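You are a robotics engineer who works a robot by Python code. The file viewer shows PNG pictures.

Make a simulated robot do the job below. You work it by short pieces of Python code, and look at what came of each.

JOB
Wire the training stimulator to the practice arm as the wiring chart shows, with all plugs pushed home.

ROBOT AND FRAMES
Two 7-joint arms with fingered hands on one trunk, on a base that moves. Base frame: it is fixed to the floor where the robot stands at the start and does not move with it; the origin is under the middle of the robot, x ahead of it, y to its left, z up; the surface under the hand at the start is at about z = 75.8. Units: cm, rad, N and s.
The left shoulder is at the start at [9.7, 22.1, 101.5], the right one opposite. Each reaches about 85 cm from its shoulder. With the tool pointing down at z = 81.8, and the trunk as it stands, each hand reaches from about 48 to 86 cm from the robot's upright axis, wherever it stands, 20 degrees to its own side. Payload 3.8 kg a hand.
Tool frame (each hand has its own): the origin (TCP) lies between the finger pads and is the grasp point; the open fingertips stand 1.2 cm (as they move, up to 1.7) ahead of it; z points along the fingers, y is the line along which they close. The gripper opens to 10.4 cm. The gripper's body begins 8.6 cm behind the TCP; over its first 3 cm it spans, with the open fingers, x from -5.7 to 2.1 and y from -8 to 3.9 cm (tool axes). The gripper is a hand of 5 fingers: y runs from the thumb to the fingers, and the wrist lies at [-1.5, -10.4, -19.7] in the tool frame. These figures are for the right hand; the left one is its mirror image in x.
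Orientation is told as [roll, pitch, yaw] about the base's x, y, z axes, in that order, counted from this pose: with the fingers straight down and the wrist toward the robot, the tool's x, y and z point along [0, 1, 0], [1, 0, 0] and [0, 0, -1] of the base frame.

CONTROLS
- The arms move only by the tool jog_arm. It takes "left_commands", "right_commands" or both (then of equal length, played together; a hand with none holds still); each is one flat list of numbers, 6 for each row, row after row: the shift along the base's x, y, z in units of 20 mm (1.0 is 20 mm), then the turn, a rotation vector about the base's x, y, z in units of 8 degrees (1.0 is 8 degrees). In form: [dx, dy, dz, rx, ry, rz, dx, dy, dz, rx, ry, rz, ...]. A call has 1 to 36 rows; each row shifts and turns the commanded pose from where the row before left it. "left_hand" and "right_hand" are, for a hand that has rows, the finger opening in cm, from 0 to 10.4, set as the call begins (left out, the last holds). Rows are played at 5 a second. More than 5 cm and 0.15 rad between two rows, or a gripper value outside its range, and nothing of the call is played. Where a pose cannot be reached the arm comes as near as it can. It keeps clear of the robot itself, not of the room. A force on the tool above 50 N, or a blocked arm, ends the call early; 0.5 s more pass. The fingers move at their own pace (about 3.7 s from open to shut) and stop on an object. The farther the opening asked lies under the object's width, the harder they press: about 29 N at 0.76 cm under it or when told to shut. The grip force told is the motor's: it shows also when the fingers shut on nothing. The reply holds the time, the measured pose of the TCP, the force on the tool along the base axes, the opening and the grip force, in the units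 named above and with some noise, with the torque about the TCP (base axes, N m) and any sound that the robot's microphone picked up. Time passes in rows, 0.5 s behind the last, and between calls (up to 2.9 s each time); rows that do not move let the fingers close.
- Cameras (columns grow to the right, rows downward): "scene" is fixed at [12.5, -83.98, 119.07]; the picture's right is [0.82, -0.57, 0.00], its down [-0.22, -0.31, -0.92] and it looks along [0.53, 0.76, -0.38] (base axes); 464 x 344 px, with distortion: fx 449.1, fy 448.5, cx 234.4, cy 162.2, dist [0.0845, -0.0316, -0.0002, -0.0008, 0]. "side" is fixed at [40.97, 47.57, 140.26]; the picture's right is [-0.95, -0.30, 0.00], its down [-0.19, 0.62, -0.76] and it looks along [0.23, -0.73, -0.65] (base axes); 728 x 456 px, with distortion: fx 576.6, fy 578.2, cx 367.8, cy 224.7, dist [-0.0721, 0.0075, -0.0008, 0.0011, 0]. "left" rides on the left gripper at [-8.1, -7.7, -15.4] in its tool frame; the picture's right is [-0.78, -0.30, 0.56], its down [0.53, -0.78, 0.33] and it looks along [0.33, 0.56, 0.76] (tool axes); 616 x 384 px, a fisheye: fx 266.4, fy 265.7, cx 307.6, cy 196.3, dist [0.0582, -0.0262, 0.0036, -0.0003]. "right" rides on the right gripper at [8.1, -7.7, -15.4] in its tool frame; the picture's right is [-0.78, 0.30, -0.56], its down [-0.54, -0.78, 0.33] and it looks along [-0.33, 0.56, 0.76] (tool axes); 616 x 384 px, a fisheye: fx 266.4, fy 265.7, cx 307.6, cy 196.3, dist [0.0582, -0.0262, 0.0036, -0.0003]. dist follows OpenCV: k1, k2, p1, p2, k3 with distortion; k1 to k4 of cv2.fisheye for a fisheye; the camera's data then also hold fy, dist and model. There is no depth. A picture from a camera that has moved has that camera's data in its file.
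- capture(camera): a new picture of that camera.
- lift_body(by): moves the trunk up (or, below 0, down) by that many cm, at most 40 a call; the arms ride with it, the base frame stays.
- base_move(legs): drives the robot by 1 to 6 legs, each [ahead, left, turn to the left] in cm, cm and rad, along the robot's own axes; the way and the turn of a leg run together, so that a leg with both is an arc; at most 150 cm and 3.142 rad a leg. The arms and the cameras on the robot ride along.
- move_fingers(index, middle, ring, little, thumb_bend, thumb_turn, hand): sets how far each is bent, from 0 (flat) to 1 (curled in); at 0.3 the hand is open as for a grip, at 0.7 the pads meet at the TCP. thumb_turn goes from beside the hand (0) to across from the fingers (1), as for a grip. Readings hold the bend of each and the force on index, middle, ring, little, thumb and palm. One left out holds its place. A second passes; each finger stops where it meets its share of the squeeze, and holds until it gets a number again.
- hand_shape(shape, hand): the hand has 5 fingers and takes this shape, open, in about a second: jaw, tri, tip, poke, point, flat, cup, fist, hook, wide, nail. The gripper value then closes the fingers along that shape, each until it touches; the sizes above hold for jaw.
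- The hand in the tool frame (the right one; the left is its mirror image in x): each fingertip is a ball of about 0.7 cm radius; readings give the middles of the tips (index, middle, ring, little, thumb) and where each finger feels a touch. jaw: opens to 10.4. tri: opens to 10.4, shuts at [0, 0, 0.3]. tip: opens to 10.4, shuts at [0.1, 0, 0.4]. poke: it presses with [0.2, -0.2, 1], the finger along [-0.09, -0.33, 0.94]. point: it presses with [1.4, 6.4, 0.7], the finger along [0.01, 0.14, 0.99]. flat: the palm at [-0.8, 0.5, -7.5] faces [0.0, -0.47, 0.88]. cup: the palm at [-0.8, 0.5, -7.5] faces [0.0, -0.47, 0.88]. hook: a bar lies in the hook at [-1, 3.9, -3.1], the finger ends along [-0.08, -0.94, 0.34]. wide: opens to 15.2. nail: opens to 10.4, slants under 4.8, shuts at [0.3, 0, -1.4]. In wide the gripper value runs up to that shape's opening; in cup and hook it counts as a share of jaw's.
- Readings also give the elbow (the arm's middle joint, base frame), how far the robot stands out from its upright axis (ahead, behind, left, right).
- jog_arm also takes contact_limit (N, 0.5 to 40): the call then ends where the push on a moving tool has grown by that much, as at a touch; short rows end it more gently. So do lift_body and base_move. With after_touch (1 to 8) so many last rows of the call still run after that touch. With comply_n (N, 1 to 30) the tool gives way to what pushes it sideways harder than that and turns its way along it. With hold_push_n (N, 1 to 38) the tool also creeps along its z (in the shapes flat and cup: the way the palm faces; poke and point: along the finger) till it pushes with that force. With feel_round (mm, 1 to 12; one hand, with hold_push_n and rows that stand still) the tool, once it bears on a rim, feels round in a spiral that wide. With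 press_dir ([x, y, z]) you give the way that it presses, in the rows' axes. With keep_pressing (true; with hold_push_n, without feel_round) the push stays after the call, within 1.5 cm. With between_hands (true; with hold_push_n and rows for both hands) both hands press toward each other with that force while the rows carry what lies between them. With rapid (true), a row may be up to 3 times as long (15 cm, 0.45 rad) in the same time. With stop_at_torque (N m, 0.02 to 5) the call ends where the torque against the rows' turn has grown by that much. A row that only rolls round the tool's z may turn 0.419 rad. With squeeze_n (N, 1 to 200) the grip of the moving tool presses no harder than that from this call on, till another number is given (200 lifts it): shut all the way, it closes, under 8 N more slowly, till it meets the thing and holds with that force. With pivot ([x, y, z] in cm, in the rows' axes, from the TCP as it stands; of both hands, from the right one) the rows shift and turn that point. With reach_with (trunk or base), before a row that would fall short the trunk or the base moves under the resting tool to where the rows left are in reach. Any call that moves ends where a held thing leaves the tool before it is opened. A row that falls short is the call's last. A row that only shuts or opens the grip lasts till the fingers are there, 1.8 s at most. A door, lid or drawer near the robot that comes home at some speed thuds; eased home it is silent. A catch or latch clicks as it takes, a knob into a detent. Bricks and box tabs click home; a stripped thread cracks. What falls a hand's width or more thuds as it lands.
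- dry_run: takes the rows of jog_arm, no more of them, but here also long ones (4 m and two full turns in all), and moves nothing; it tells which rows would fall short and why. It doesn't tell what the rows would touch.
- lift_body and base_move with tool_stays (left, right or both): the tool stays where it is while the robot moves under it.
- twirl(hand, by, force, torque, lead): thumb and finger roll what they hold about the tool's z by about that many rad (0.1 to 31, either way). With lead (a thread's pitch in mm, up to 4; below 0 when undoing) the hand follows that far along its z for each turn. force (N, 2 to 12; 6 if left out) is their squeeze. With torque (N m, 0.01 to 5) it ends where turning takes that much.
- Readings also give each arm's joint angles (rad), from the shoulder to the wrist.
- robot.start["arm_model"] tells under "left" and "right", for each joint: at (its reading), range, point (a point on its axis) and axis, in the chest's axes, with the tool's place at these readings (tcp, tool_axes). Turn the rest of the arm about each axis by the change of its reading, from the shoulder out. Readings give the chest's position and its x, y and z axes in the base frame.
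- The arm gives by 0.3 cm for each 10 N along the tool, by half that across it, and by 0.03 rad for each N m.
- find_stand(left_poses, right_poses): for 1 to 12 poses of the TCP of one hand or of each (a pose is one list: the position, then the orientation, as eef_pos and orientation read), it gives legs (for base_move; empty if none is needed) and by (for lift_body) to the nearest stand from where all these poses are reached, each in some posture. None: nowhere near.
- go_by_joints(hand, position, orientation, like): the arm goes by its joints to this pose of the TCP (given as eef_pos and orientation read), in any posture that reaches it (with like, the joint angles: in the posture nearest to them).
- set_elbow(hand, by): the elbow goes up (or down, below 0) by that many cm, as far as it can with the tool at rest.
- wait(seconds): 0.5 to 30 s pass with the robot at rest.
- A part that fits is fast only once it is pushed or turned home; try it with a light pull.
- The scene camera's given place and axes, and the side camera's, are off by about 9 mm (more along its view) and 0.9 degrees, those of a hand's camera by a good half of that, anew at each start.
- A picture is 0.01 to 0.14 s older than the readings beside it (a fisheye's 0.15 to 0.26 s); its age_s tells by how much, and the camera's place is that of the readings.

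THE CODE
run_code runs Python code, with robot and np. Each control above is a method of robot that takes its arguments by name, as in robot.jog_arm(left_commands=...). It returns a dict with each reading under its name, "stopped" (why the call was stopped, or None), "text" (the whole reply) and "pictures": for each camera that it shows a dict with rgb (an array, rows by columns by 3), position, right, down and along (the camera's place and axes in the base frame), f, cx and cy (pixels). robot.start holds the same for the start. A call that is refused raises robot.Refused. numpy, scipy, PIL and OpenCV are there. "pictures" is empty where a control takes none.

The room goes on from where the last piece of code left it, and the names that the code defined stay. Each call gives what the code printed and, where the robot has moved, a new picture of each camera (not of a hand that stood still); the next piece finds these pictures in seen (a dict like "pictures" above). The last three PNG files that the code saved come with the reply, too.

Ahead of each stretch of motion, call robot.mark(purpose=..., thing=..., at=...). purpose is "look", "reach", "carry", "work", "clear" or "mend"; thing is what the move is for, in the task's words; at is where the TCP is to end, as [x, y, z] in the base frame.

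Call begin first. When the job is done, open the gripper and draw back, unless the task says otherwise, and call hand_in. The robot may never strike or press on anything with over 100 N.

Request:
begin()

```text
The code runs in /workdir/runs/start0.
time: 0.0
left_eef_pos: [51.02, 2.1, 104.03]
left_orientation: [0.001, 0.001, 0.0]
left_contact_force: [0.4, 0.3, -0.6]
left_wrist_torque: [-0.01, -0.01, -0.01]
left_opening: 10.37
left_finger_force: 0.1
left_shape: jaw
left_bend: [0.3, 0.3, 0.3, 0.3, 0.3, 0.97]
left_finger forces: [0.1, 0.1, 0.0, 0.0, 0.0, 0.0]
left_fingertips: [[-0.57, 5.86, 0.36], [1.12, 5.88, 0.35], [2.72, 5.98, 0.04], [4.31, 5.76, -1.92], [0.01, -5.91, 0.22]]
left_joint angles: [1.965, 0.387, -0.981, 1.843, 1.122, -2.011, 1.197]
left_elbow: [37.3, 30.82, 105.26]
right_eef_pos: [45.93, -38.84, 105.34]
right_orientation: [0.001, 0.0, 0.001]
right_contact_force: [0.4, 0.7, 0.1]
right_wrist_torque: [0.0, 0.06, 0.0]
right_opening: 10.38
right_finger_force: 0.2
right_shape: jaw
right_bend: [0.3, 0.3, 0.3, 0.3, 0.3, 0.97]
right_finger forces: [0.1, 0.0, 0.1, 0.0, 0.0, 0.1]
right_fingertips: [[0.54, 5.79, 0.27], [-1.13, 5.81, 0.42], [-2.76, 5.96, 0.0], [-4.32, 5.76, -1.89], [-0.04, -5.93, 0.27]]
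right_joint angles: [0.867, 1.909, 0.003, 1.963, 1.854, -1.363, 0.379]
right_elbow: [7.12, -49.72, 111.08]
trunk travel left (down, up): [-11.1, 34.6]
robot x, y, heading: [0.0, 0.05, 0.004]
stands out: [58.6, 31.6, 37.9, 57.0]
chest position: [5.91, -0.14, 102.63]
chest axes: [[0.952, 0.0, -0.3061], [0.0, 1.0, 0.0001], [0.3061, -0.0001, 0.952]]
at 0 s; pictures: scene, right, left, side
```

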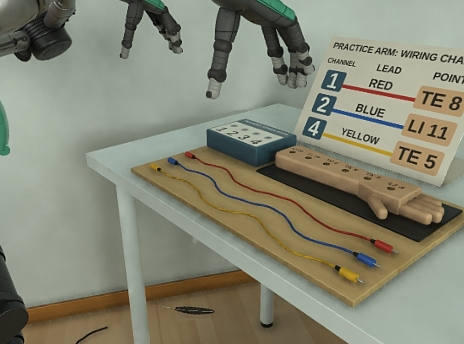

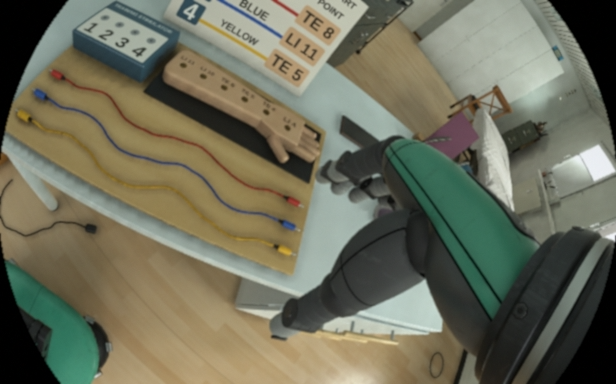

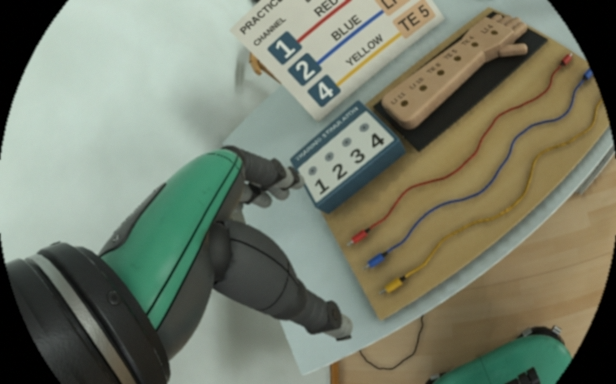

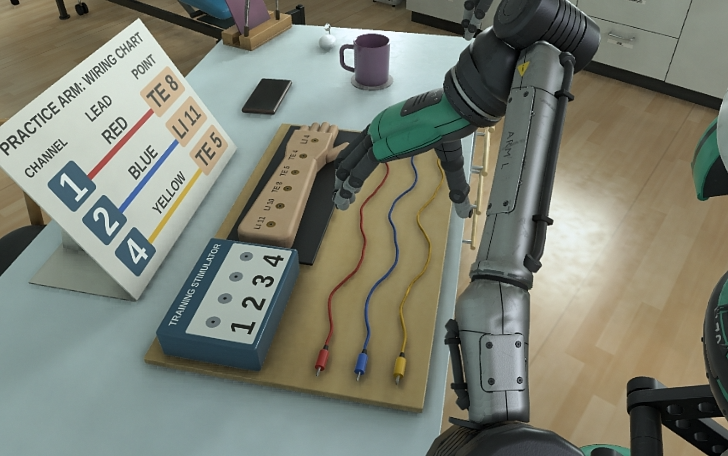

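```python
import cv2, numpy as np
from PIL import Image
S=robot.start
print(S.keys())
P=S['pictures']
for k,v in P.items():
    print(k,{a:(b if a!='rgb' else b.shape) for a,b in v.items()})
print(S['arm_model'])
def save(img,name,s=1,box=None):
    if box: img=img[box[1]:box[3],box[0]:box[2]]
    im=cv2.resize(np.ascontiguousarray(img),None,fx=s,fy=s,interpolation=cv2.INTER_CUBIC)
    Image.fromarray(im).save(name)
save(P['side']['rgb'],'a.png',4,(130,100,460,420))
save(P['left']['rgb'],'b.png',4,(270,0,616,330))
save(P['right']['rgb'],'c.png',4,(0,0,350,290))
```

```text
dict_keys(['stopped', 'text', 'time', 'left_eef_pos', 'left_orientation', 'left_contact_force', 'left_wrist_torque', 'left_opening', 'left_finger_force', 'left_shape', 'left_bend', 'left_finger forces', 'left_fingertips', 'left_joint angles', 'left_elbow', 'right_eef_pos', 'right_orientation', 'right_contact_force', 'right_wrist_torque', 'right_opening', 'right_finger_force', 'right_shape', 'right_bend', 'right_finger forces', 'right_fingertips', 'right_joint angles', 'right_elbow', 'trunk travel left (down, up)', 'robot x, y, heading', 'stands out', 'chest position', 'chest axes', 'pictures', 'arm_model'])
scene {'position': array([ 12.5 , -83.98, 119.07]), 'right': array([ 0.8224, -0.5689,  0.    ]), 'down': array([-0.2168, -0.3135, -0.9245]), 'along': array([ 0.5259,  0.7603, -0.3812]), 'f': 449.1, 'cx': 234.4, 'cy': 162.2, 'fy': 448.5, 'dist': array([ 0.0845, -0.0316, -0.0002, -0.0008,  0.    ]), 'model': 'radial', 'age_s': 0.059, 'rgb': (344, 464, 3)}
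right {'position': array([ 38.28, -30.67, 120.88]), 'right': array([ 0.2965, -0.7761,  0.5566]), 'down': array([-0.7772, -0.5348, -0.3316]), 'along': array([ 0.5549, -0.3343, -0.7618]), 'f': 266.4, 'cx': 307.6, 'cy': 196.3, 'fy': 265.7, 'dist': array([ 0.0582, -0.0262,  0.0036, -0.0003]), 'model': 'fisheye', 'age_s': 0.203, 'rgb': (384, 616, 3)}
left {'position': array([ 43.22,  -5.9 , 119.46]), 'right': array([-0.295 , -0.7762, -0.5572]), 'down': array([-0.7779,  0.5337, -0.3318]), 'along': array([ 0.5549,  0.3356, -0.7612]), 'f': 266.4, 'cx': 307.6, 'cy': 196.3, 'fy': 265.7, 'dist': array([ 0.0582, -0.0262,  0.0036, -0.0003]), 'model': 'fisheye', 'age_s': 0.235, 'rgb': (384, 616, 3)}
side {'position': array([ 40.97,  47.57, 140.26]), 'right': array([-0.9546, -0.298 ,  0.    ]), 'down': array([-0.1934,  0.6193, -0.761 ]), 'along': array([ 0.2268, -0.7264, -0.6488]), 'f': 576.6, 'cx': 367.8, 'cy': 224.7, 'fy': 578.2, 'dist': array([-0.0721,  0.0075, -0.0008,  0.0011,  0.    ]), 'model': 'radial', 'age_s': 0.067, 'rgb': (456, 728, 3)}
{'left': {'at': [1.96594, 0.38711, -0.9814, 1.8422, 1.12155, -2.0101, 1.19747], 'range': [[-1.15192, 2.96706], [-0.40143, 2.56563], [-2.56563, 2.56563], [0.03491, 2.51327], [-2.86234, 2.86234], [-2.00713, 2.00713], [-3.00197, 3.00197]], 'point': [[3.96, 15.22, 0.02], [3.96, 22.12, 0.02], [11.45, 25.43, 3.14], [29.14, 30.87, 12.3], [30.0, 22.49, 19.23], [26.51, 3.69, 30.72], [31.0, 3.69, 27.54]], 'axis': [[0.0, -1.0, 0.0001], [-0.3851, 0.0001, 0.9229], [-0.8546, -0.3775, -0.3566], [0.5138, -0.5148, -0.6863], [0.1563, 0.8428, -0.5151], [-0.5368, -0.3653, -0.7606], [-0.8169, -0.0006, 0.5768]], 'slides': [False, False, False, False, False, False, False], 'tcp': [42.48, 2.2, 15.12], 'tool_axes': [[-0.0008, 1.0, -0.0002], [0.9523, 0.0008, 0.3053],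 [0.3053, 0.0001, -0.9523]]}, 'right': {'at': [0.8683, 1.90887, 0.00297, 1.96367, 1.85337, -1.3638, 0.37856], 'range': [[-1.15192, 2.96706], [-0.40143, 2.56563], [-2.56563, 2.56563], [0.03491, 2.51327], [-2.86234, 2.86234], [-2.00713, 2.00713], [-3.00197, 3.00197]], 'point': [[3.96, -15.2, 0.02], [3.96, -22.1, 0.02], [1.74, -30.37, 1.9], [-1.53, -49.65, 8.54], [5.77, -48.42, 16.55], [21.19, -40.34, 30.49], [25.69, -40.34, 27.32]], 'axis': [[0.0, -1.0, 0.0001], [-0.6459, 0.0, -0.7634], [-0.2532, -0.9434, 0.2143], [-0.7221, 0.3318, 0.607], [0.6916, 0.3622, 0.6249], [0.2134, -0.929, 0.3023], [0.8174, 0.0003, -0.5761]], 'slides': [False, False, False, False, False, False, False], 'tcp': [37.17, -38.84, 14.91], 'tool_axes': [[-0.0005, 1.0, -0.0002], [0.952, 0.0005, 0.3061], [0.3061, 0.0, -0.952]]}}
at 0 s; pictures: a.png, b.png, c.png
```

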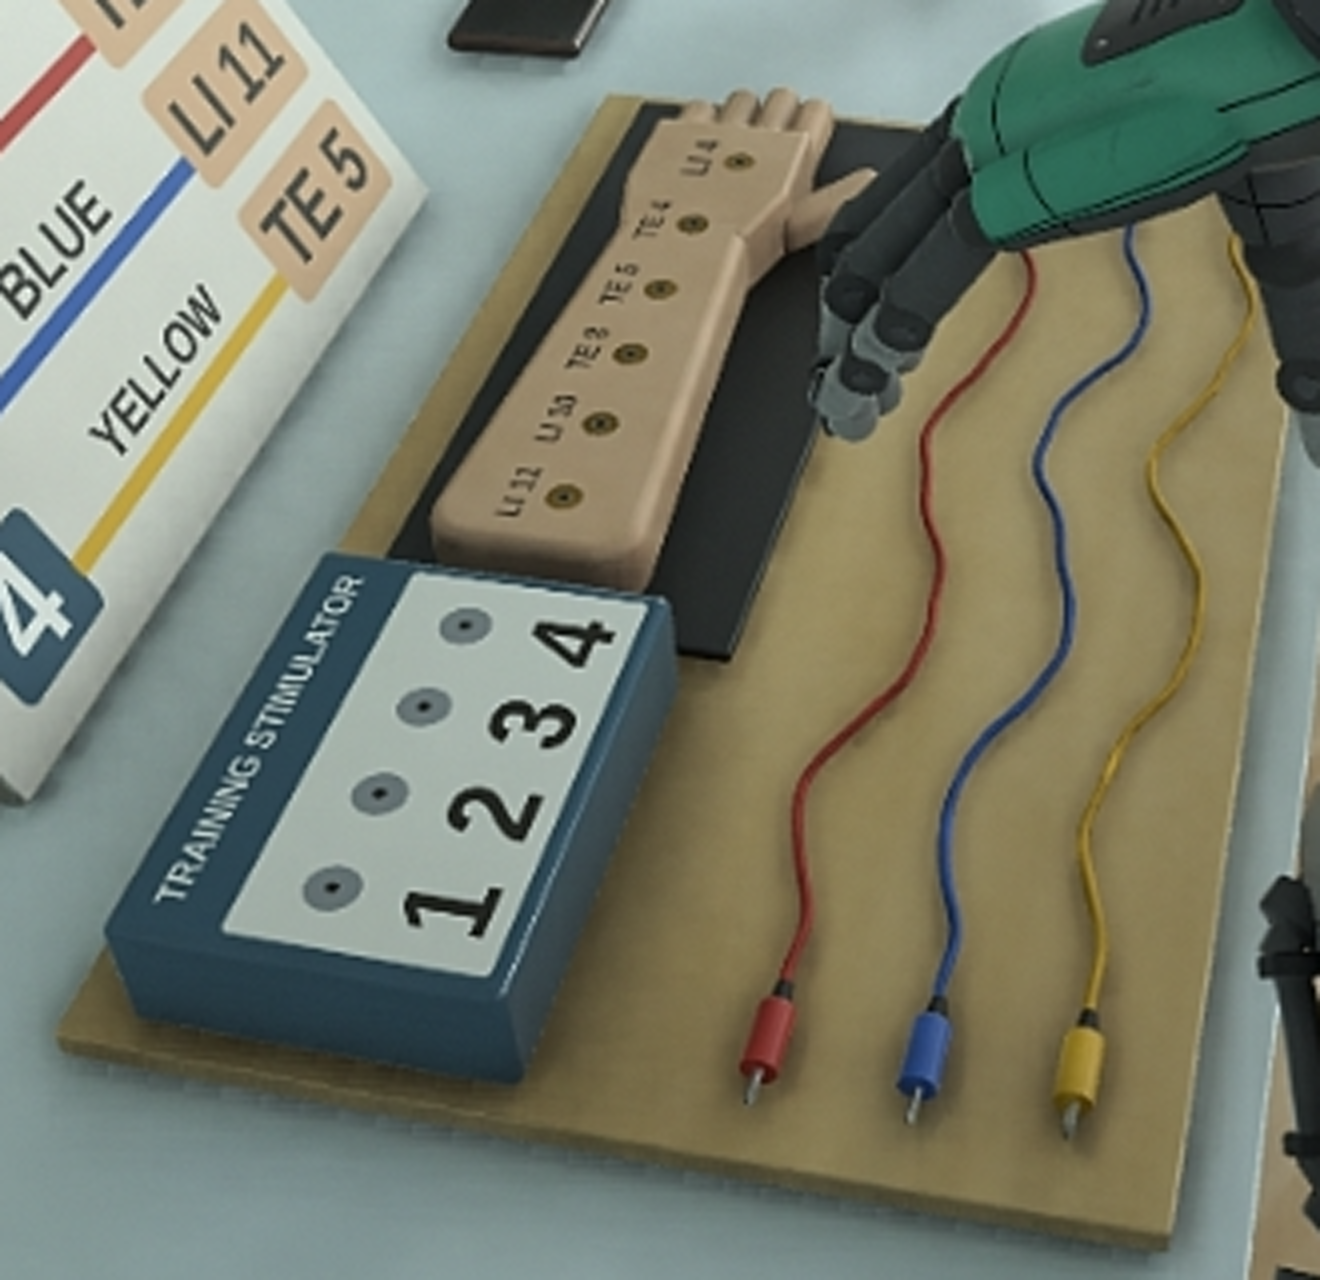

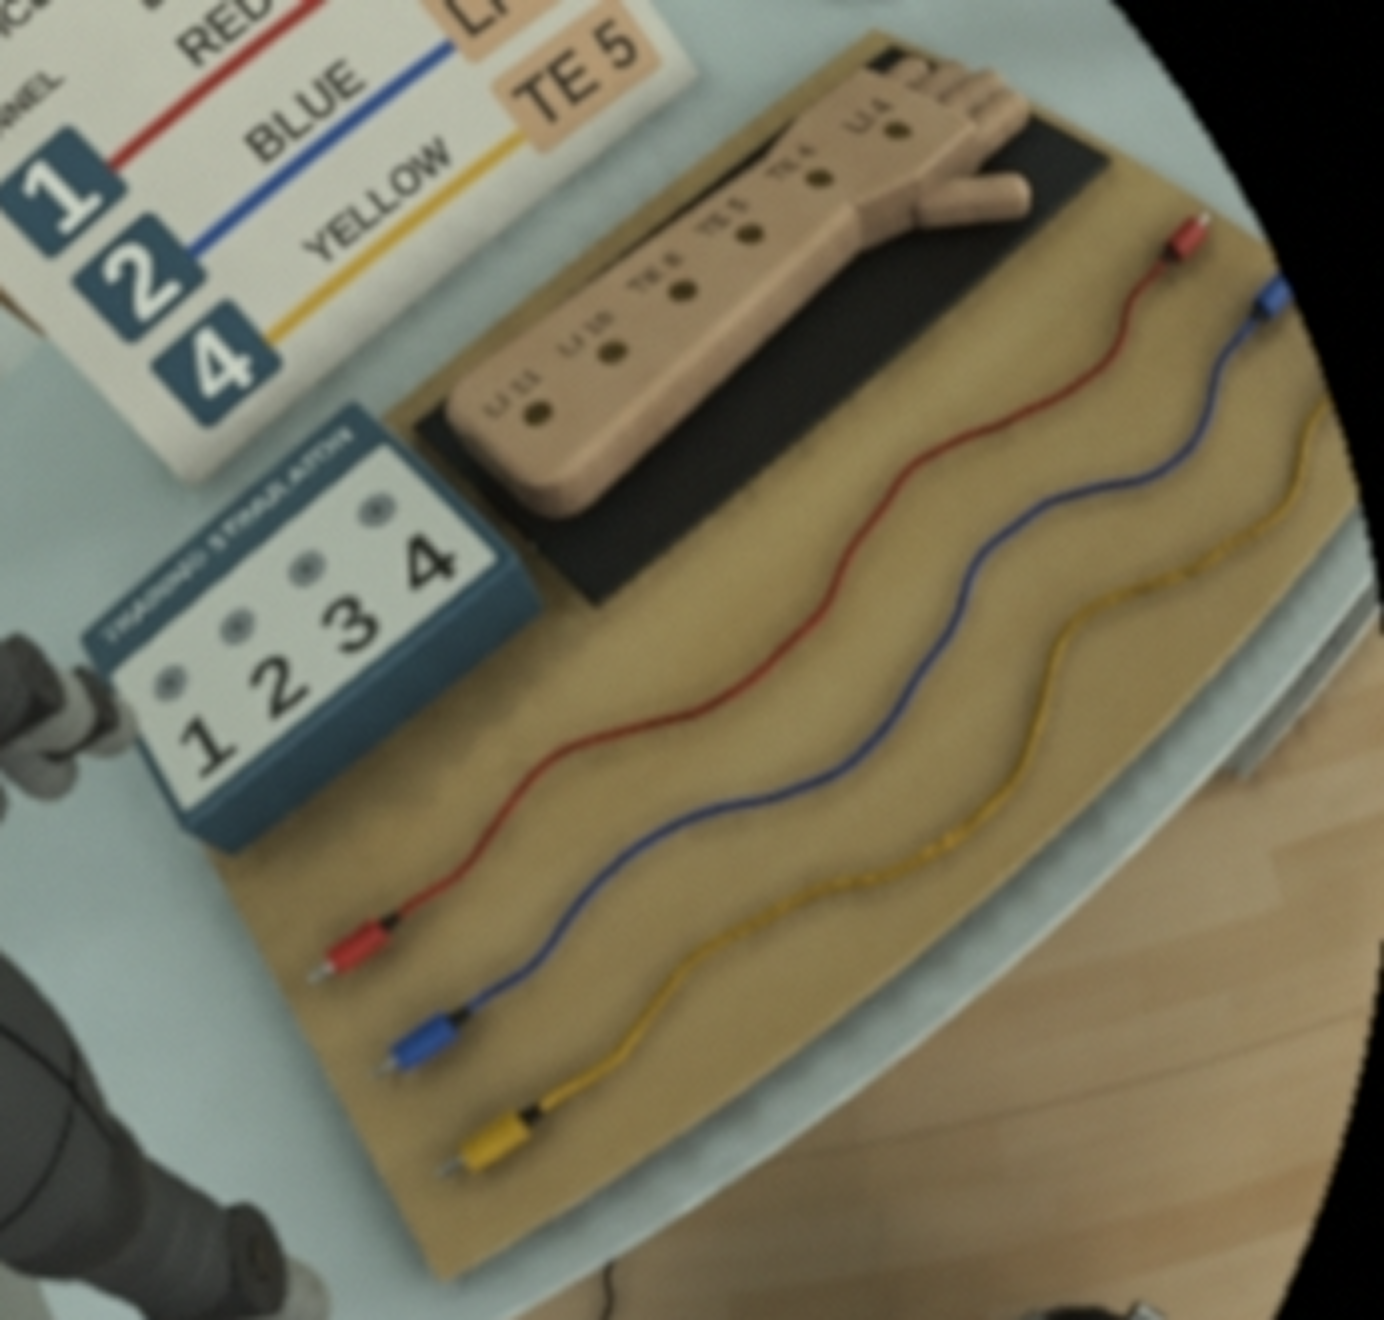

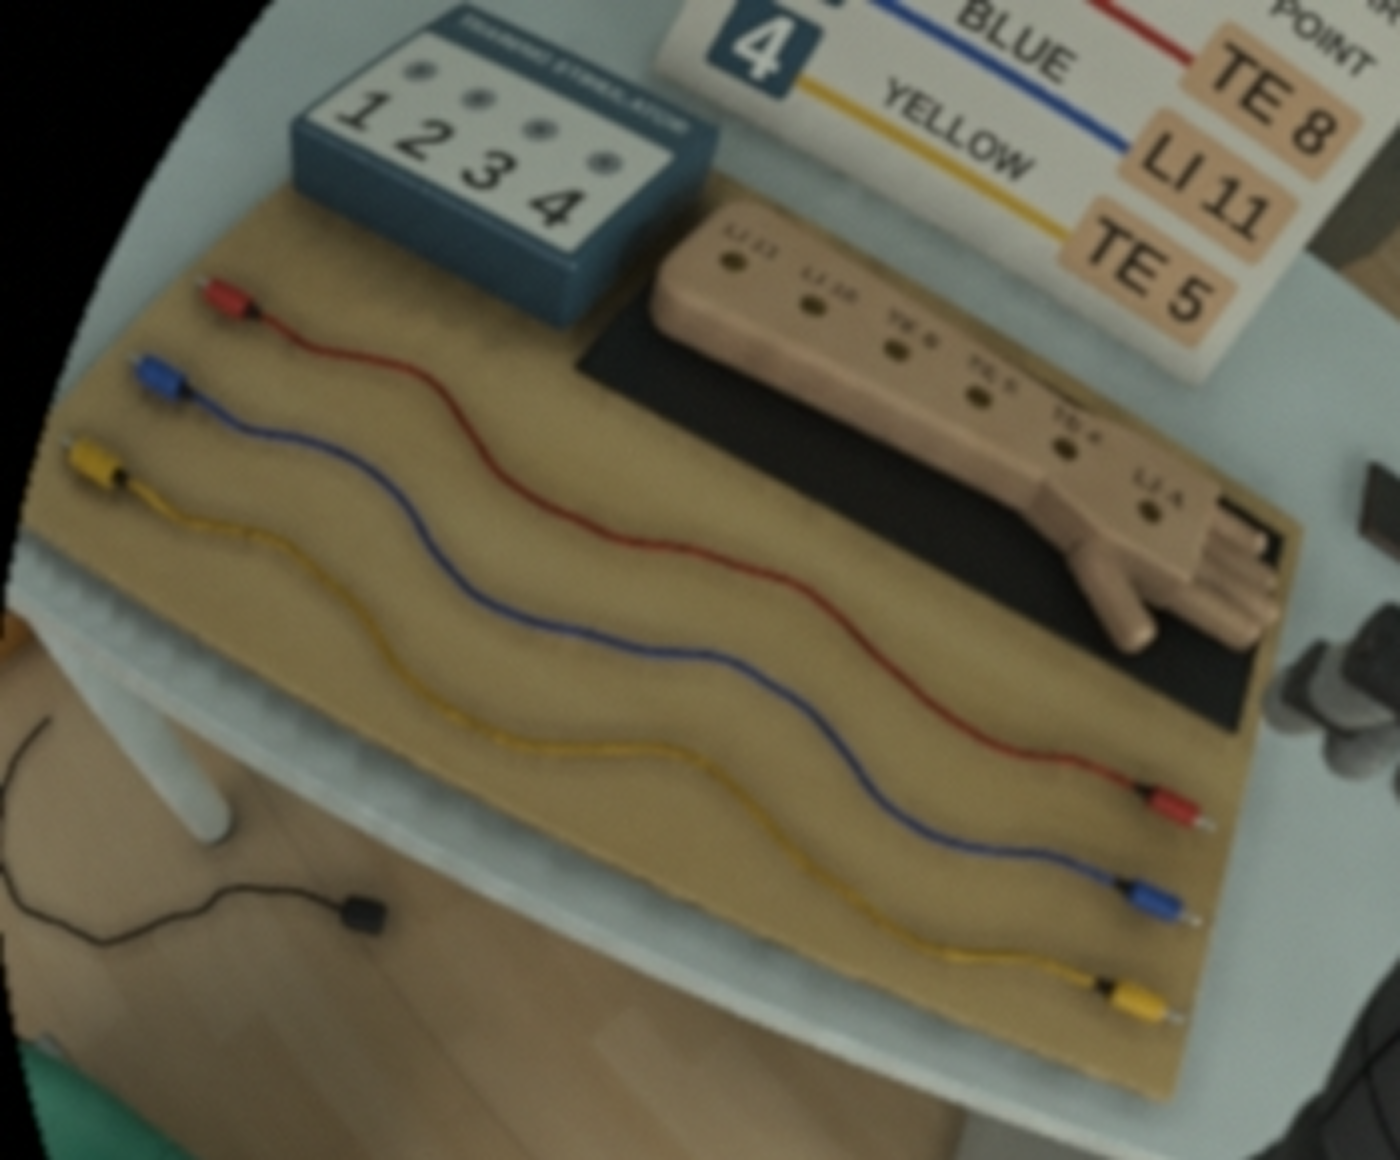

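```python
def cap(cam,n=6):
    ims=[];ps=[]
    for i in range(n):
        r=robot.capture(camera=cam)
        p=r['pictures'][cam]; ims.append(p['rgb'].astype(np.float32)); ps.append(p)
    q=dict(ps[-1]); q['rgbf']=np.mean(ims,0); q['rgb']=np.clip(q['rgbf']+.5,0,255).astype(np.uint8)
    for k in ['position','right','down','along']:
        q[k]=np.mean([p[k] for p in ps],0)
    q['all']=ps
    return q,r
A0={}
for c in ['scene','side','left','right']:
    A0[c],r=cap(c,8)
    print(c,[ (p['position'],p['along']) for p in A0[c]['all'][:3]])
print(r['text'])
save(A0['scene']['rgb'],'a.png',4,(120,100,464,320))
save(A0['side']['rgb'],'b.png',8,(220,110,360,260))
save(A0['side']['rgb'],'c.png',10,(300,330,430,420))
```

```text
scene [(array([ 12.5 , -83.98, 119.07]), array([ 0.5259,  0.7603, -0.3812])), (array([ 12.5 , -83.98, 119.07]), array([ 0.5259,  0.7603, -0.3812])), (array([ 12.5 , -83.98, 119.07]), array([ 0.5259,  0.7603, -0.3812]))]
side [(array([ 40.97,  47.57, 140.26]), array([ 0.2268, -0.7264, -0.6488])), (array([ 40.97,  47.57, 140.26]), array([ 0.2268, -0.7264, -0.6488])), (array([ 40.97,  47.57, 140.26]), array([ 0.2268, -0.7264, -0.6488]))]
left [(array([ 43.22,  -5.9 , 119.46]), array([ 0.5549,  0.3356, -0.7612])), (array([ 43.22,  -5.9 , 119.46]), array([ 0.5549,  0.3356, -0.7612])), (array([ 43.22,  -5.9 , 119.46]), array([ 0.5549,  0.3356, -0.7612]))]
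right [(array([ 38.28, -30.67, 120.88]), array([ 0.5549, -0.3343, -0.7618])), (array([ 38.28, -30.67, 120.88]), array([ 0.5549, -0.3343, -0.7618])), (array([ 38.28, -30.67, 120.88]), array([ 0.5549, -0.3343, -0.7618]))]
taken
at 0 s; pictures: a.png, b.png, c.png
```

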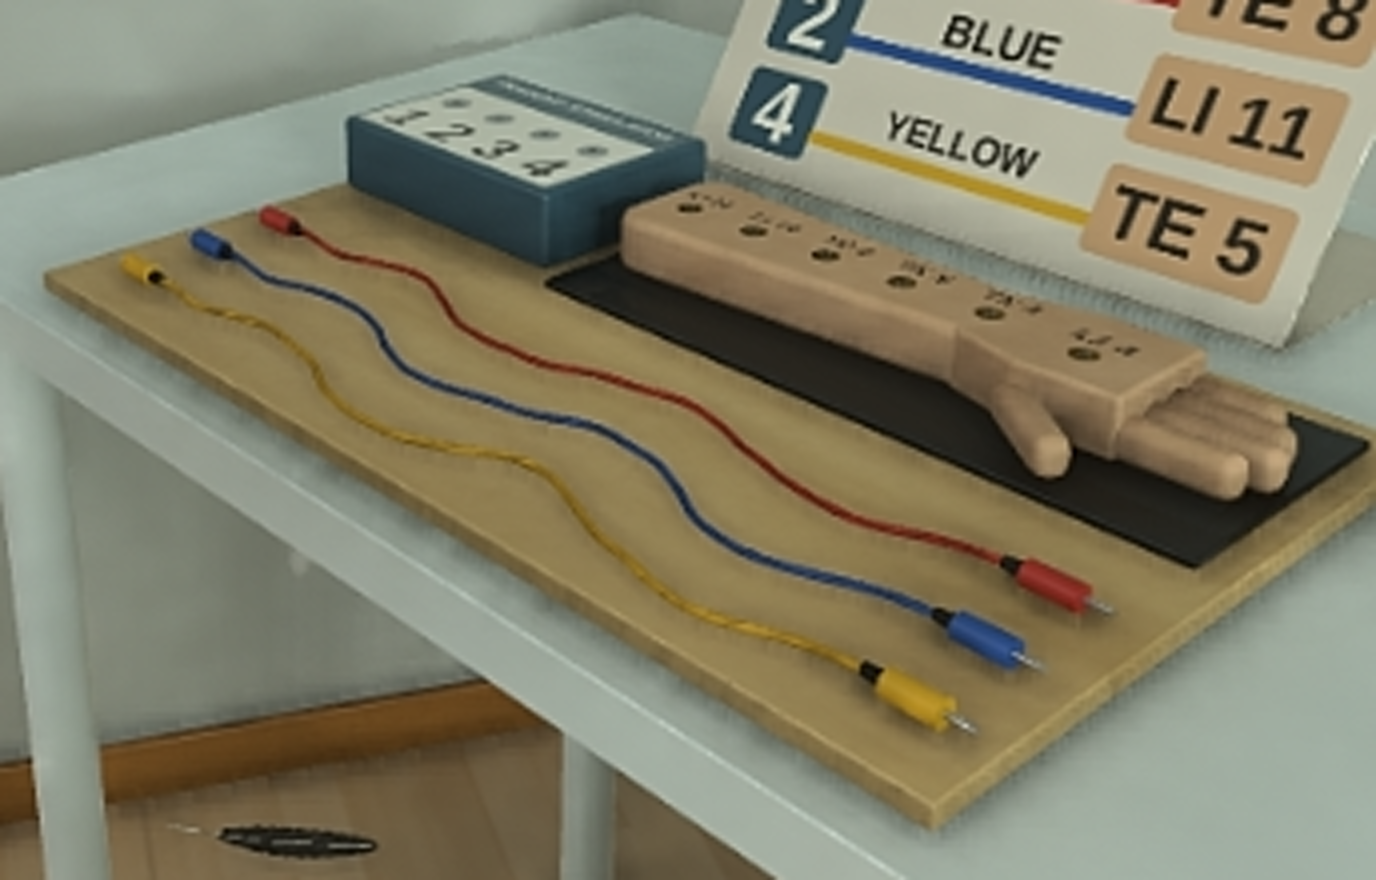

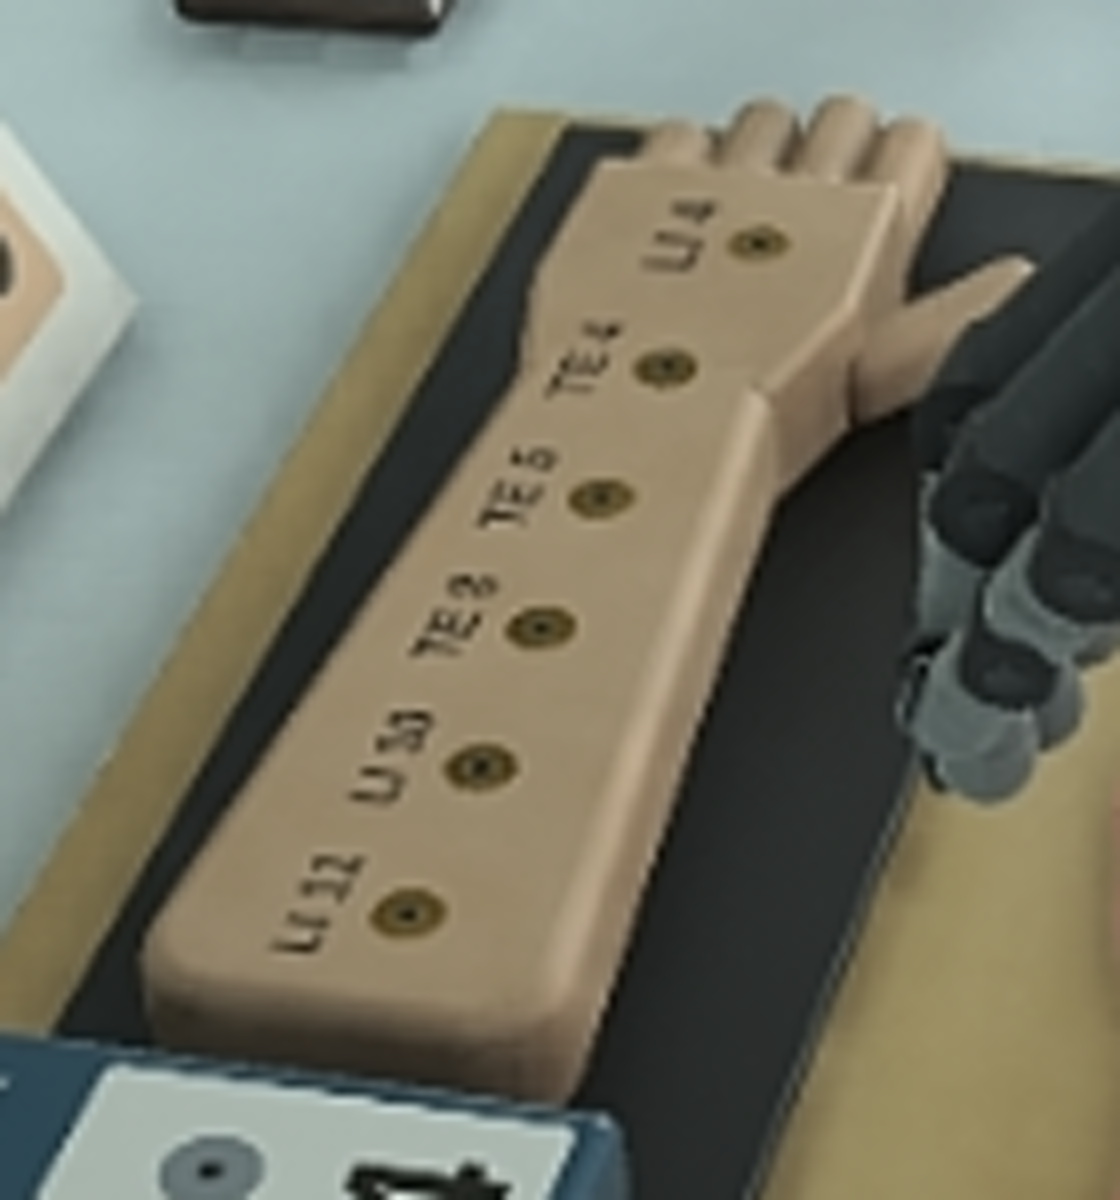

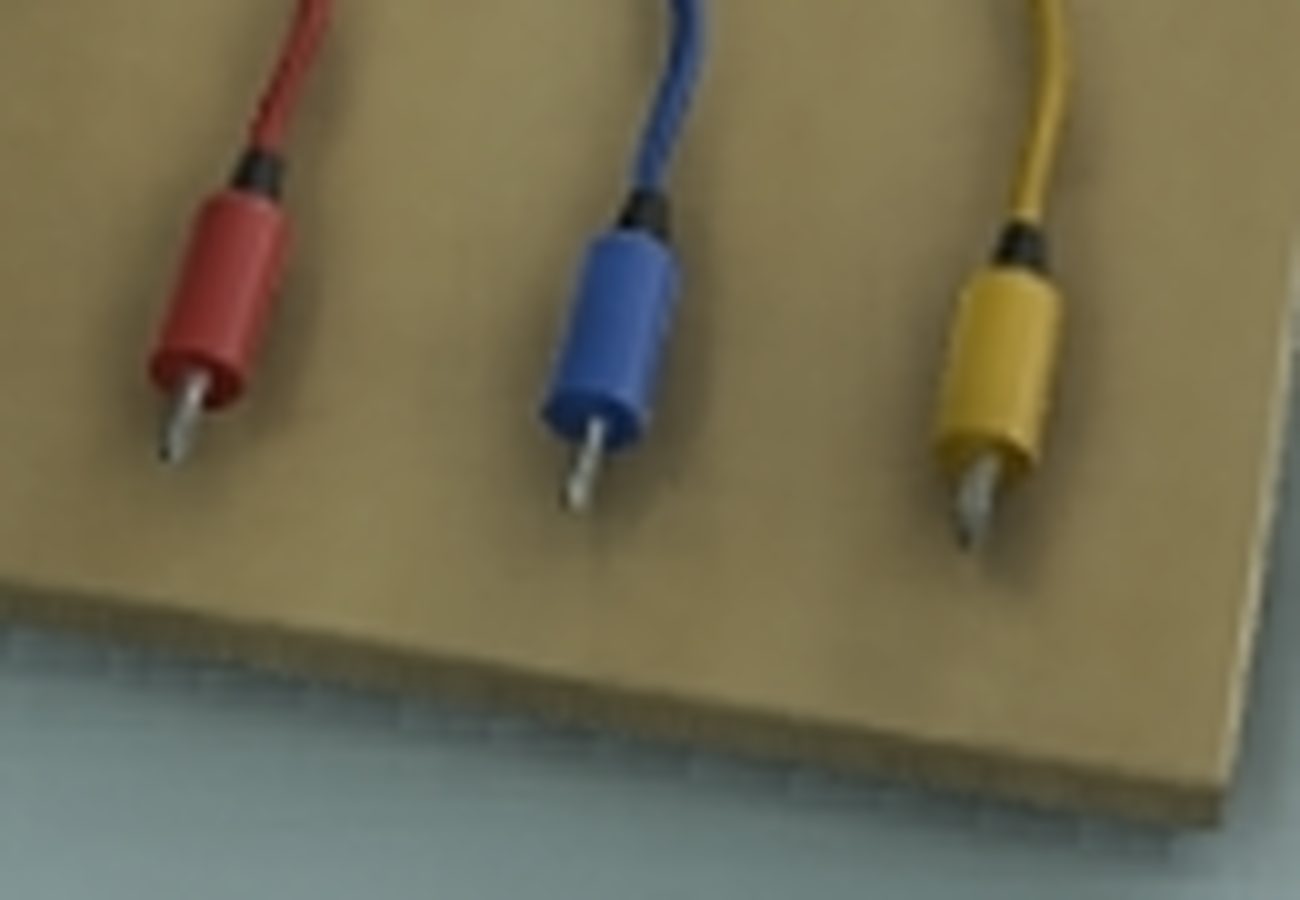

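```python
from scipy.spatial.transform import Rotation as Rot
from scipy.optimize import least_squares
np.set_printoptions(precision=3,suppress=True,linewidth=160)
def camR(p): 
    M=np.array([p['right'],p['down'],p['along']]).T
    u,s,vt=np.linalg.svd(M); return u@vt
def K(p): return np.array([[p['f'],0,p['cx']],[0,p['fy'],p['cy']],[0,0,1.]])
CORR={c:np.zeros(6) for c in ['scene','side','left','right']}
def pose(p,cam,corr=None):
    c=CORR[cam] if corr is None else corr
    R=camR(p)
    return np.array(p['position'])+R@c[:3], R@Rot.from_rotvec(c[3:]).as_matrix()
def projc(p,Xc):
    Xc=np.atleast_2d(Xc)
    d=p['dist']
    if p['model']=='fisheye':
        r=np.hypot(Xc[:,0],Xc[:,1]); th=np.arctan2(r,Xc[:,2])
        td=th*(1+d[0]*th**2+d[1]*th**4+d[2]*th**6+d[3]*th**8)
        x=Xc[:,0]/np.maximum(r,1e-9)*td; y=Xc[:,1]/np.maximum(r,1e-9)*td
    else:
        a=Xc[:,0]/Xc[:,2]; b=Xc[:,1]/Xc[:,2]; r2=a*a+b*b
        k=1+d[0]*r2+d[1]*r2**2+d[4]*r2**3
        x=a*k+2*d[2]*a*b+d[3]*(r2+2*a*a); y=b*k+d[2]*(r2+2*b*b)+2*d[3]*a*b
    return np.stack([p['f']*x+p['cx'],p['fy']*y+p['cy']],1)
def proj(p,cam,X,corr=None):
    o,R=pose(p,cam,corr)
    return projc(p,(np.atleast_2d(X)-o)@R)
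def ray(p,cam,uv,corr=None):
    uv=np.array(uv,float).reshape(-1,1,2)
    if p['model']=='fisheye':
        n=cv2.fisheye.undistortPoints(uv,K(p),np.array(p['dist']).reshape(4,1))
    else:
        n=cv2.undistortPoints(uv,K(p),np.array(p['dist']))
    n=n.reshape(-1,2); d=np.c_[n,np.ones(len(n))]; d/=np.linalg.norm(d,axis=1)[:,None]
    o,R=pose(p,cam,corr)
    return o,d@R.T
def onz(p,cam,uv,z):
    o,d=ray(p,cam,uv); return o+d*((z-o[2])/d[:,2])[:,None]
def tri(obs):
    A=np.zeros((3,3));b=np.zeros(3)
    for p,cam,uv in obs:
        o,d=ray(p,cam,uv); d=d[0]; M=np.eye(3)-np.outer(d,d); A+=M;b+=M@o
    return np.linalg.solve(A,b)
def px(X,Y,s,box): return np.array([box[0]+(X+.5)/s-.5,box[1]+(Y+.5)/s-.5])
sd=lambda X,Y:px(X,Y,4,(130,100)); lf=lambda X,Y:px(X,Y,4,(270,0)); rt=lambda X,Y:px(X,Y,4,(0,0)); sc=lambda X,Y:px(X,Y,4,(120,100))
sd8=lambda X,Y:px(X,Y,8,(220,110)); sd10=lambda X,Y:px(X,Y,10,(300,330))
OBS={
'c1':dict(side=sd(332,887),left=lf(171,683),right=rt(420,70),scene=sc(456,104)),
'c2':dict(side=sd(379,793),left=lf(237,626),right=rt(479,98),scene=sc(499,119)),
'c3':dict(side=sd(424,706),left=lf(307,568),right=rt(540,129),scene=sc(545,135)),
'c4':dict(side=sd(465,625),left=lf(377,510),right=rt(604,162),scene=sc(593,151)),
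'LI11':dict(side=sd8(408,913),left=lf(538,413),right=rt(733,261),scene=sc(690,208)),
'LI10':dict(side=sd8(481,767),left=lf(612,352),right=rt(814,304),scene=sc(754,231)),
'TE8':dict(side=sd8(541,628),left=lf(682,291),right=rt(897,349),scene=sc(825,255)),
'TE5':dict(side=sd8(601,498),left=lf(749,234),right=rt(979,397),scene=sc(902,281)),
'TE4':dict(side=sd8(665,368),left=lf(819,178),right=rt(1066,448),scene=sc(990,313)),
'LI4':dict(side=sd8(758,243),left=lf(897,131),right=rt(1150,512),scene=sc(1084,353)),
'rL':dict(side=sd10(220,296),left=lf(357,946),right=rt(228,298),scene=sc(278,220)),
'bL':dict(side=sd10(613,338),left=lf(423,1042),right=rt(160,377),scene=sc(209,243)),
'yL':dict(side=sd10(998,375),left=lf(494,1140),right=rt(95,462),scene=sc(141,268)),
'rR':dict(left=lf(1189,237),right=rt(1174,806),scene=sc(1053,585)),
'bR':dict(right=rt(1156,902),scene=sc(986,639)),
'yR':dict(right=rt(1139,1001),scene=sc(916,698)),
'mat1':dict(side=sd(730,657),left=lf(597,606),right=rt(575,367),scene=sc(544,281)),
'mat2':dict(left=lf(1111,159),right=rt(1238,733),scene=sc(1197,566)),
'brd1':dict(side=sd10(1226,787),left=lf(445,1277),scene=sc(44,272)),
'brd2':dict(right=rt(1169,1098),scene=sc(933,806)),
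'brd3':dict(side=sd8(498,108),left=lf(876,29),right=rt(1303,523)),
}
# refine blobs
def refine(p,uv,rad,it=4):
    g=p['rgbf'].mean(2); uv=np.array(uv,float)
    for _ in range(it):
        x0,y0=int(round(uv[0])),int(round(uv[1])); R=int(rad+3)
        ys,xs=np.mgrid[y0-R:y0+R+1,x0-R:x0+R+1]; pa=g[ys,xs]
        dd=np.hypot(xs-uv[0],ys-uv[1])
        bg=np.percentile(pa[(dd>rad-1)&(dd<rad+1)],60)
        w=np.clip(bg-pa-6,0,None)*np.clip(rad+.5-dd,0,1)
        uv=np.array([(w*xs).sum(),(w*ys).sum()])/w.sum()
    return uv
for n in ['c1','c2','c3','c4','LI11','LI10','TE8','TE5','TE4','LI4']:
    for c in ['left','right']:
        u=refine(A0[c],OBS[n][c],6 if n[0]=='c' else 5); print(n,c,u-OBS[n][c]); OBS[n][c]=u
for n,o in OBS.items():
    X=tri([(A0[c],c,uv) for c,uv in o.items()])
    print(n,X,{c:np.round(proj(A0[c],c,X)[0]-uv,1).tolist() for c,uv in o.items()})
```

```text
c1 left [-0.254  0.041]
c1 right [-0.05   0.138]
c2 left [-0.006  0.195]
c2 right [-0.236  0.171]
c3 left [-0.153  0.127]
c3 right [-0.116  0.06 ]
c4 left [-0.076 -0.021]
c4 right [0.039 0.127]
LI11 left [-0.148  0.048]
LI11 right [-0.039  0.035]
LI10 left [ 0.048 -0.029]
LI10 right [-0.35  0.35]
TE8 left [ 0.108 -0.116]
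TE8 right [-0.164  0.208]
TE5 left [ 0.214 -0.038]
TE5 right [-0.066 -0.025]
TE4 left [-0.001 -0.013]
TE4 right [-0.209 -0.013]
LI4 left [-0.103 -0.171]
LI4 right [-0.107 -0.312]
c1 [74.496  7.53  83.071] {'side': [-0.3, -1.6], 'left': [-1.2, -1.3], 'right': [2.6, -1.3], 'scene': [-3.4, 2.3]}
c2 [74.963  3.423 83.067] {'side': [-0.3, -1.4], 'left': [-1.2, -1.6], 'right': [2.5, -1.2], 'scene': [-3.4, 2.4]}
c3 [75.424 -0.716 83.062] {'side': [-0.5, -1.4], 'left': [-1.3, -1.8], 'right': [2.5, -1.0], 'scene': [-3.6, 2.5]}
c4 [75.881 -4.842 83.079] {'side': [-0.4, -1.4], 'left': [-1.4, -2.0], 'right': [2.4, -1.0], 'scene': [-3.7, 2.7]}
LI11 [ 76.027 -13.439  82.112] {'side': [-0.4, -1.0], 'left': [-1.3, -2.4], 'right': [2.2, -0.9], 'scene': [-3.9, 2.9]}
LI10 [ 76.552 -18.055  82.102] {'side': [-0.6, -0.9], 'left': [-1.2, -2.6], 'right': [2.0, -0.7], 'scene': [-4.0, 3.1]}
TE8 [ 77.256 -22.725  82.106] {'side': [-0.6, -0.8], 'left': [-1.2, -2.8], 'right': [1.7, -0.6], 'scene': [-4.0, 3.2]}
TE5 [ 77.892 -27.442  82.102] {'side': [-0.6, -0.7], 'left': [-1.1, -3.0], 'right': [1.6, -0.6], 'scene': [-4.2, 3.5]}
TE4 [ 78.483 -32.536  82.095] {'side': [-0.6, -0.5], 'left': [-1.2, -3.2], 'right': [1.4, -0.3], 'scene': [-4.2, 3.6]}
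LI4 [ 78.386 -37.99   82.112] {'side': [-0.7, -0.3], 'left': [-1.1, -3.5], 'right': [1.3, -0.1], 'scene': [-4.6, 3.8]}
rL [60.245  5.876 78.86 ] {'side': [0.3, -1.8], 'left': [-1.2, -1.4], 'right': [2.6, -2.0], 'scene': [-3.7, 2.0]}
bL [55.147  4.968 78.875] {'side': [0.5, -1.8], 'left': [-1.0, -1.5], 'right': [2.5, -2.5], 'scene': [-3.8, 1.9]}
yL [50.296  3.999 78.853] {'side': [0.3, -2.1], 'left': [-1.0, -1.5], 'right': [2.6, -2.6], 'scene': [-4.2, 1.8]}
rR [ 66.086 -46.639  78.855] {'left': [-1.0, -3.9], 'right': [0.6, -0.5], 'scene': [-4.5, 3.6]}
bR [ 61.146 -47.751  79.224] {'right': [2.3, -1.5], 'scene': [-3.0, 1.8]}
yR [ 56.283 -48.743  79.222] {'right': [2.2, -1.5], 'scene': [-3.0, 1.6]}
mat1 [ 68.083 -10.483  78.565] {'side': [-0.2, -1.6], 'left': [-1.2, -2.3], 'right': [1.7, -1.4], 'scene': [-3.8, 2.8]}
mat2 [ 72.613 -48.575  78.348] {'left': [-1.0, -4.0], 'right': [0.3, -0.5], 'scene': [-4.4, 4.1]}
brd1 [46.488  8.333 78.023] {'side': [-1.9, -3.7], 'left': [-2.0, -1.9], 'scene': [-3.1, 1.7]}
brd2 [ 53.196 -52.299  78.331] {'right': [2.3, -1.6], 'scene': [-3.5, 1.7]}
brd3 [ 89.308 -47.397  78.244] {'side': [0.8, 1.1], 'left': [-1.1, -1.8], 'right': [-0.5, 0.8]}
at 0 s; pictures: none, as the robot has not moved
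```

```python
VIEWS=[(A0[c],c,{n:o[c] for n,o in OBS.items() if c in o}) for c in ['scene','side','left','right']]
PTS={n:tri([(A0[c],c,uv) for c,uv in o.items()]) for n,o in OBS.items()}
SOCK=['c1','c2','c3','c4','LI11','LI10','TE8','TE5','TE4','LI4']
CAMS=['scene','side','left','right']
EXTRA=[]  # functions(pts,corr)->residual list
def bundle(verbose=True,vs=(0.04,0.001)):
    names=[n for n in PTS if sum(n in v[2] for v in VIEWS)>=2]
    hv=[i for i,v in enumerate(VIEWS) if v[1] in('left','right')]
    x0=np.r_[np.concatenate([CORR[c] for c in CAMS]),np.concatenate([PTS[n] for n in names]),np.zeros(6*len(hv))]
    def unpack(x):
        corr={c:x[6*i:6*i+6] for i,c in enumerate(CAMS)}
        pts={n:x[24+3*i:27+3*i] for i,n in enumerate(names)}
        o=24+3*len(names); vc={j:x[o+6*i:o+6*i+6] for i,j in enumerate(hv)}
        return corr,pts,vc
    def f(x,rep=False):
        corr,pts,vc=unpack(x); res=[]
        for c in CAMS:
            sp,sr=((0.5,0.5,0.8),0.009) if c in('scene','side') else ((0.3,0.3,0.4),0.005)
            res+=list(corr[c][:3]/sp)+list(corr[c][3:]/sr)
        for i,(p,c,o) in enumerate(VIEWS):
            cc=corr[c]+(vc[i] if i in vc else 0)
            if i in vc: res+=list(vc[i][:3]/vs[0])+list(vc[i][3:]/vs[1])
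            ns=[n for n in o if n in pts]
            if not ns: continue
            e=proj(p,c,np.array([pts[n] for n in ns]),cc)-np.array([o[n] for n in ns])
            sg=np.array([0.2 if n in SOCK else (0.8 if n[:3] in('brd','mat') else 0.4) for n in ns])
            res+=list((e/sg[:,None]).ravel())
            if rep: print(i,c,'rms',np.sqrt((e**2).mean()).round(2),{n:np.round(ee,1).tolist() for n,ee in zip(ns,e) if np.abs(ee).max()>0.6}, vc.get(i,''))
        for grp,s in ((SOCK[:4],0.005),(SOCK[4:],0.005),(['rL','bL','yL','rR','bR','yR'],0.02),(['brd1','brd2','brd3'],0.02),(['mat1','mat2'],0.02)):
            z=np.array([pts[n][2] for n in grp]); res+=list((z-z.mean())/s)
        res+=list((pts['c1']-2*pts['c2']+pts['c3'])/0.005)+list((pts['c2']-2*pts['c3']+pts['c4'])/0.005)
        for g in EXTRA: res+=list(g(pts,corr))
        return np.array(res)
    s=least_squares(f,x0,x_scale='jac',loss='soft_l1',f_scale=2.0)
    corr,pts,vc=unpack(s.x)
    for c in CAMS: CORR[c]=corr[c].copy()
    PTS.update({n:v.copy() for n,v in pts.items()})
    cov=np.linalg.pinv(s.jac.T@s.jac); sg=np.sqrt(np.diag(cov)); sc_,sp_,_=unpack(sg)
    if verbose:
        f(s.x,True)
        for c in CAMS: print(c,CORR[c][:3],np.degrees(CORR[c][3:]),'+-',sc_[c][:3],np.degrees(sc_[c][3:]))
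        for n in names: print(n,PTS[n],sp_[n])
    return vc
bundle()
```

```text
0 scene rms 0.18 {'brd1': [-0.2, 0.7]} 
1 side rms 0.16 {'brd1': [-0.4, -0.6]} 
2 left rms 0.19 {'brd1': [-0.4, 0.7]} [-0.004 -0.    -0.001  0.     0.    -0.   ]
3 right rms 0.17 {'brd3': [0.0, 0.7]} [-0.002  0.001  0.003 -0.     0.     0.   ]
scene [-0.064  0.323 -0.095] [-0.305 -0.498  0.475] +- [0.339 0.355 0.532] [0.155 0.19  0.164]
side [ 0.138 -0.717 -0.103] [-0.439 -0.054 -0.448] +- [0.367 0.333 0.513] [0.111 0.215 0.254]
left [-0.229 -0.006 -0.066] [ 0.023  0.254 -0.395] +- [0.246 0.232 0.255] [0.218 0.192 0.175]
right [-0.134  0.056  0.327] [-0.041  0.119  0.375] +- [0.231 0.227 0.262] [0.201 0.18  0.168]
c1 [74.39   7.554 82.751] [0.353 0.312 0.37 ]
c2 [74.858  3.426 82.751] [0.353 0.295 0.37 ]
c3 [75.327 -0.702 82.751] [0.354 0.28  0.37 ]
c4 [75.795 -4.831 82.751] [0.355 0.269 0.37 ]
LI11 [ 75.953 -13.44   81.79 ] [0.357 0.252 0.375]
LI10 [ 76.479 -18.058  81.79 ] [0.36  0.25  0.375]
TE8 [ 77.195 -22.729  81.79 ] [0.366 0.252 0.375]
TE5 [ 77.838 -27.446  81.79 ] [0.371 0.259 0.375]
TE4 [ 78.434 -32.538  81.789] [0.378 0.271 0.375]
LI4 [ 78.358 -38.002  81.79 ] [0.381 0.287 0.375]
rL [60.088  5.843 78.58 ] [0.296 0.296 0.381]
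bL [54.984  4.912 78.584] [0.277 0.289 0.381]
yL [50.106  3.925 78.584] [0.264 0.283 0.381]
rR [ 65.938 -46.688  78.584] [0.332 0.313 0.381]
bR [ 60.885 -47.65   78.583] [0.307 0.314 0.381]
yR [ 56.022 -48.64   78.582] [0.287 0.316 0.381]
mat1 [ 68.    -10.518  78.181] [0.332 0.261 0.4  ]
mat2 [ 72.392 -48.601  78.178] [0.381 0.34  0.4  ]
brd1 [46.02   8.244 77.681] [0.272 0.314 0.397]
brd2 [ 52.949 -52.212  77.681] [0.301 0.343 0.397]
brd3 [ 89.964 -47.937  77.682] [0.512 0.396 0.398]
at 0 s; pictures: none, as the robot has not moved
```

```python
R0=np.array([[0,1,0],[1,0,0],[0,0,-1.]]).T
def oriR(o): return Rot.from_euler('xyz',o).as_matrix()@R0
def Rori(R): return Rot.from_matrix(R@R0.T).as_euler('xyz')
def tcp(r,h): return np.array(r[h+'_eef_pos']),oriR(r[h+'_orientation'])
def tipsW(r,h):
    p,R=tcp(r,h); return p+np.array(r[h+'_fingertips'])@R.T
def view(p,cam,box,s,pts=(),circ=(),lines=(),gamma=1.0,uvs=()):
    box=[int(b) for b in box]
    H,W=p['rgb'].shape[:2]
    src=p.get('rgbf',p['rgb']).astype(np.float32)
    pad=200; src=np.pad(src,((pad,pad),(pad,pad),(0,0)))
    img=src[box[1]+pad:box[3]+pad,box[0]+pad:box[2]+pad]
    img=255*(img/255)**gamma
    im=np.clip(cv2.resize(np.ascontiguousarray(img),None,fx=s,fy=s,interpolation=cv2.INTER_CUBIC),0,255).astype(np.uint8)
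    T=lambda uv:tuple(int(round(v*16)) for v in ((uv-np.array(box[:2])+.5)*s-.5))
    for X in pts: cv2.circle(im,T(proj(p,cam,X)[0]),32,(255,0,255),-1,cv2.LINE_AA,4)
    for u in uvs: cv2.circle(im,T(np.array(u)),32,(0,255,255),-1,cv2.LINE_AA,4)
    o,R=pose(p,cam)
    for X,rad in circ:
        d=X-o;d/=np.linalg.norm(d);a=np.cross(d,[0.1,0.2,1]);a/=np.linalg.norm(a);b=np.cross(d,a)
        t=np.linspace(0,2*np.pi,40);uv=proj(p,cam,X+rad*(np.outer(np.cos(t),a)+np.outer(np.sin(t),b)))
        cv2.polylines(im,[np.array([T(u) for u in uv],np.int32)],False,(0,255,0),1,cv2.LINE_AA,4)
    for L in lines:
        uv=proj(p,cam,np.array(L)); cv2.polylines(im,[np.array([T(u) for u in uv],np.int32)],False,(0,255,255),1,cv2.LINE_AA,4)
    return im
def sheet(ims,name,cols=2):
    h=max(i.shape[0] for i in ims);w=max(i.shape[1] for i in ims);rows=-(-len(ims)//cols)
    out=np.zeros((h*rows,w*cols,3),np.uint8)
    for k,i in enumerate(ims): out[(k//cols)*h:(k//cols)*h+i.shape[0],(k%cols)*w:(k%cols)*w+i.shape[1]]=i
    Image.fromarray(out).save(name)
def around(p,cam,X,hw):
    u=proj(p,cam,X)[0]; return [int(u[0])-hw,int(u[1])-hw,int(u[0])+hw,int(u[1])+hw]
ims=[]
for cam,h in [('scene','left'),('scene','right'),('side','left'),('side','right'),('left','left'),('right','right')]:
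    T=tipsW(S,h)
    for k in (1,4):
        b=around(A0[cam],cam,T[k],30 if cam in('scene','side') else 30); print(cam,h,k,b)
        ims.append(view(A0[cam],cam,b,6,circ=[(t,.7) for t in T],gamma=.7))
sheet(ims,'a.png',4)
```

```text
scene left 1 [145, 21, 205, 81]
scene left 4 [94, 27, 154, 87]
scene right 1 [262, 57, 322, 117]
scene right 4 [183, 67, 243, 127]
side left 1 [317, 170, 377, 230]
side left 4 [432, 185, 492, 245]
side right 1 [440, 6, 500, 66]
side right 4 [517, 18, 577, 78]
left left 1 [252, 160, 312, 220]
left left 4 [309, 292, 369, 352]
right right 1 [306, 162, 366, 222]
right right 4 [249, 297, 309, 357]
at 0 s; pictures: a.png
```

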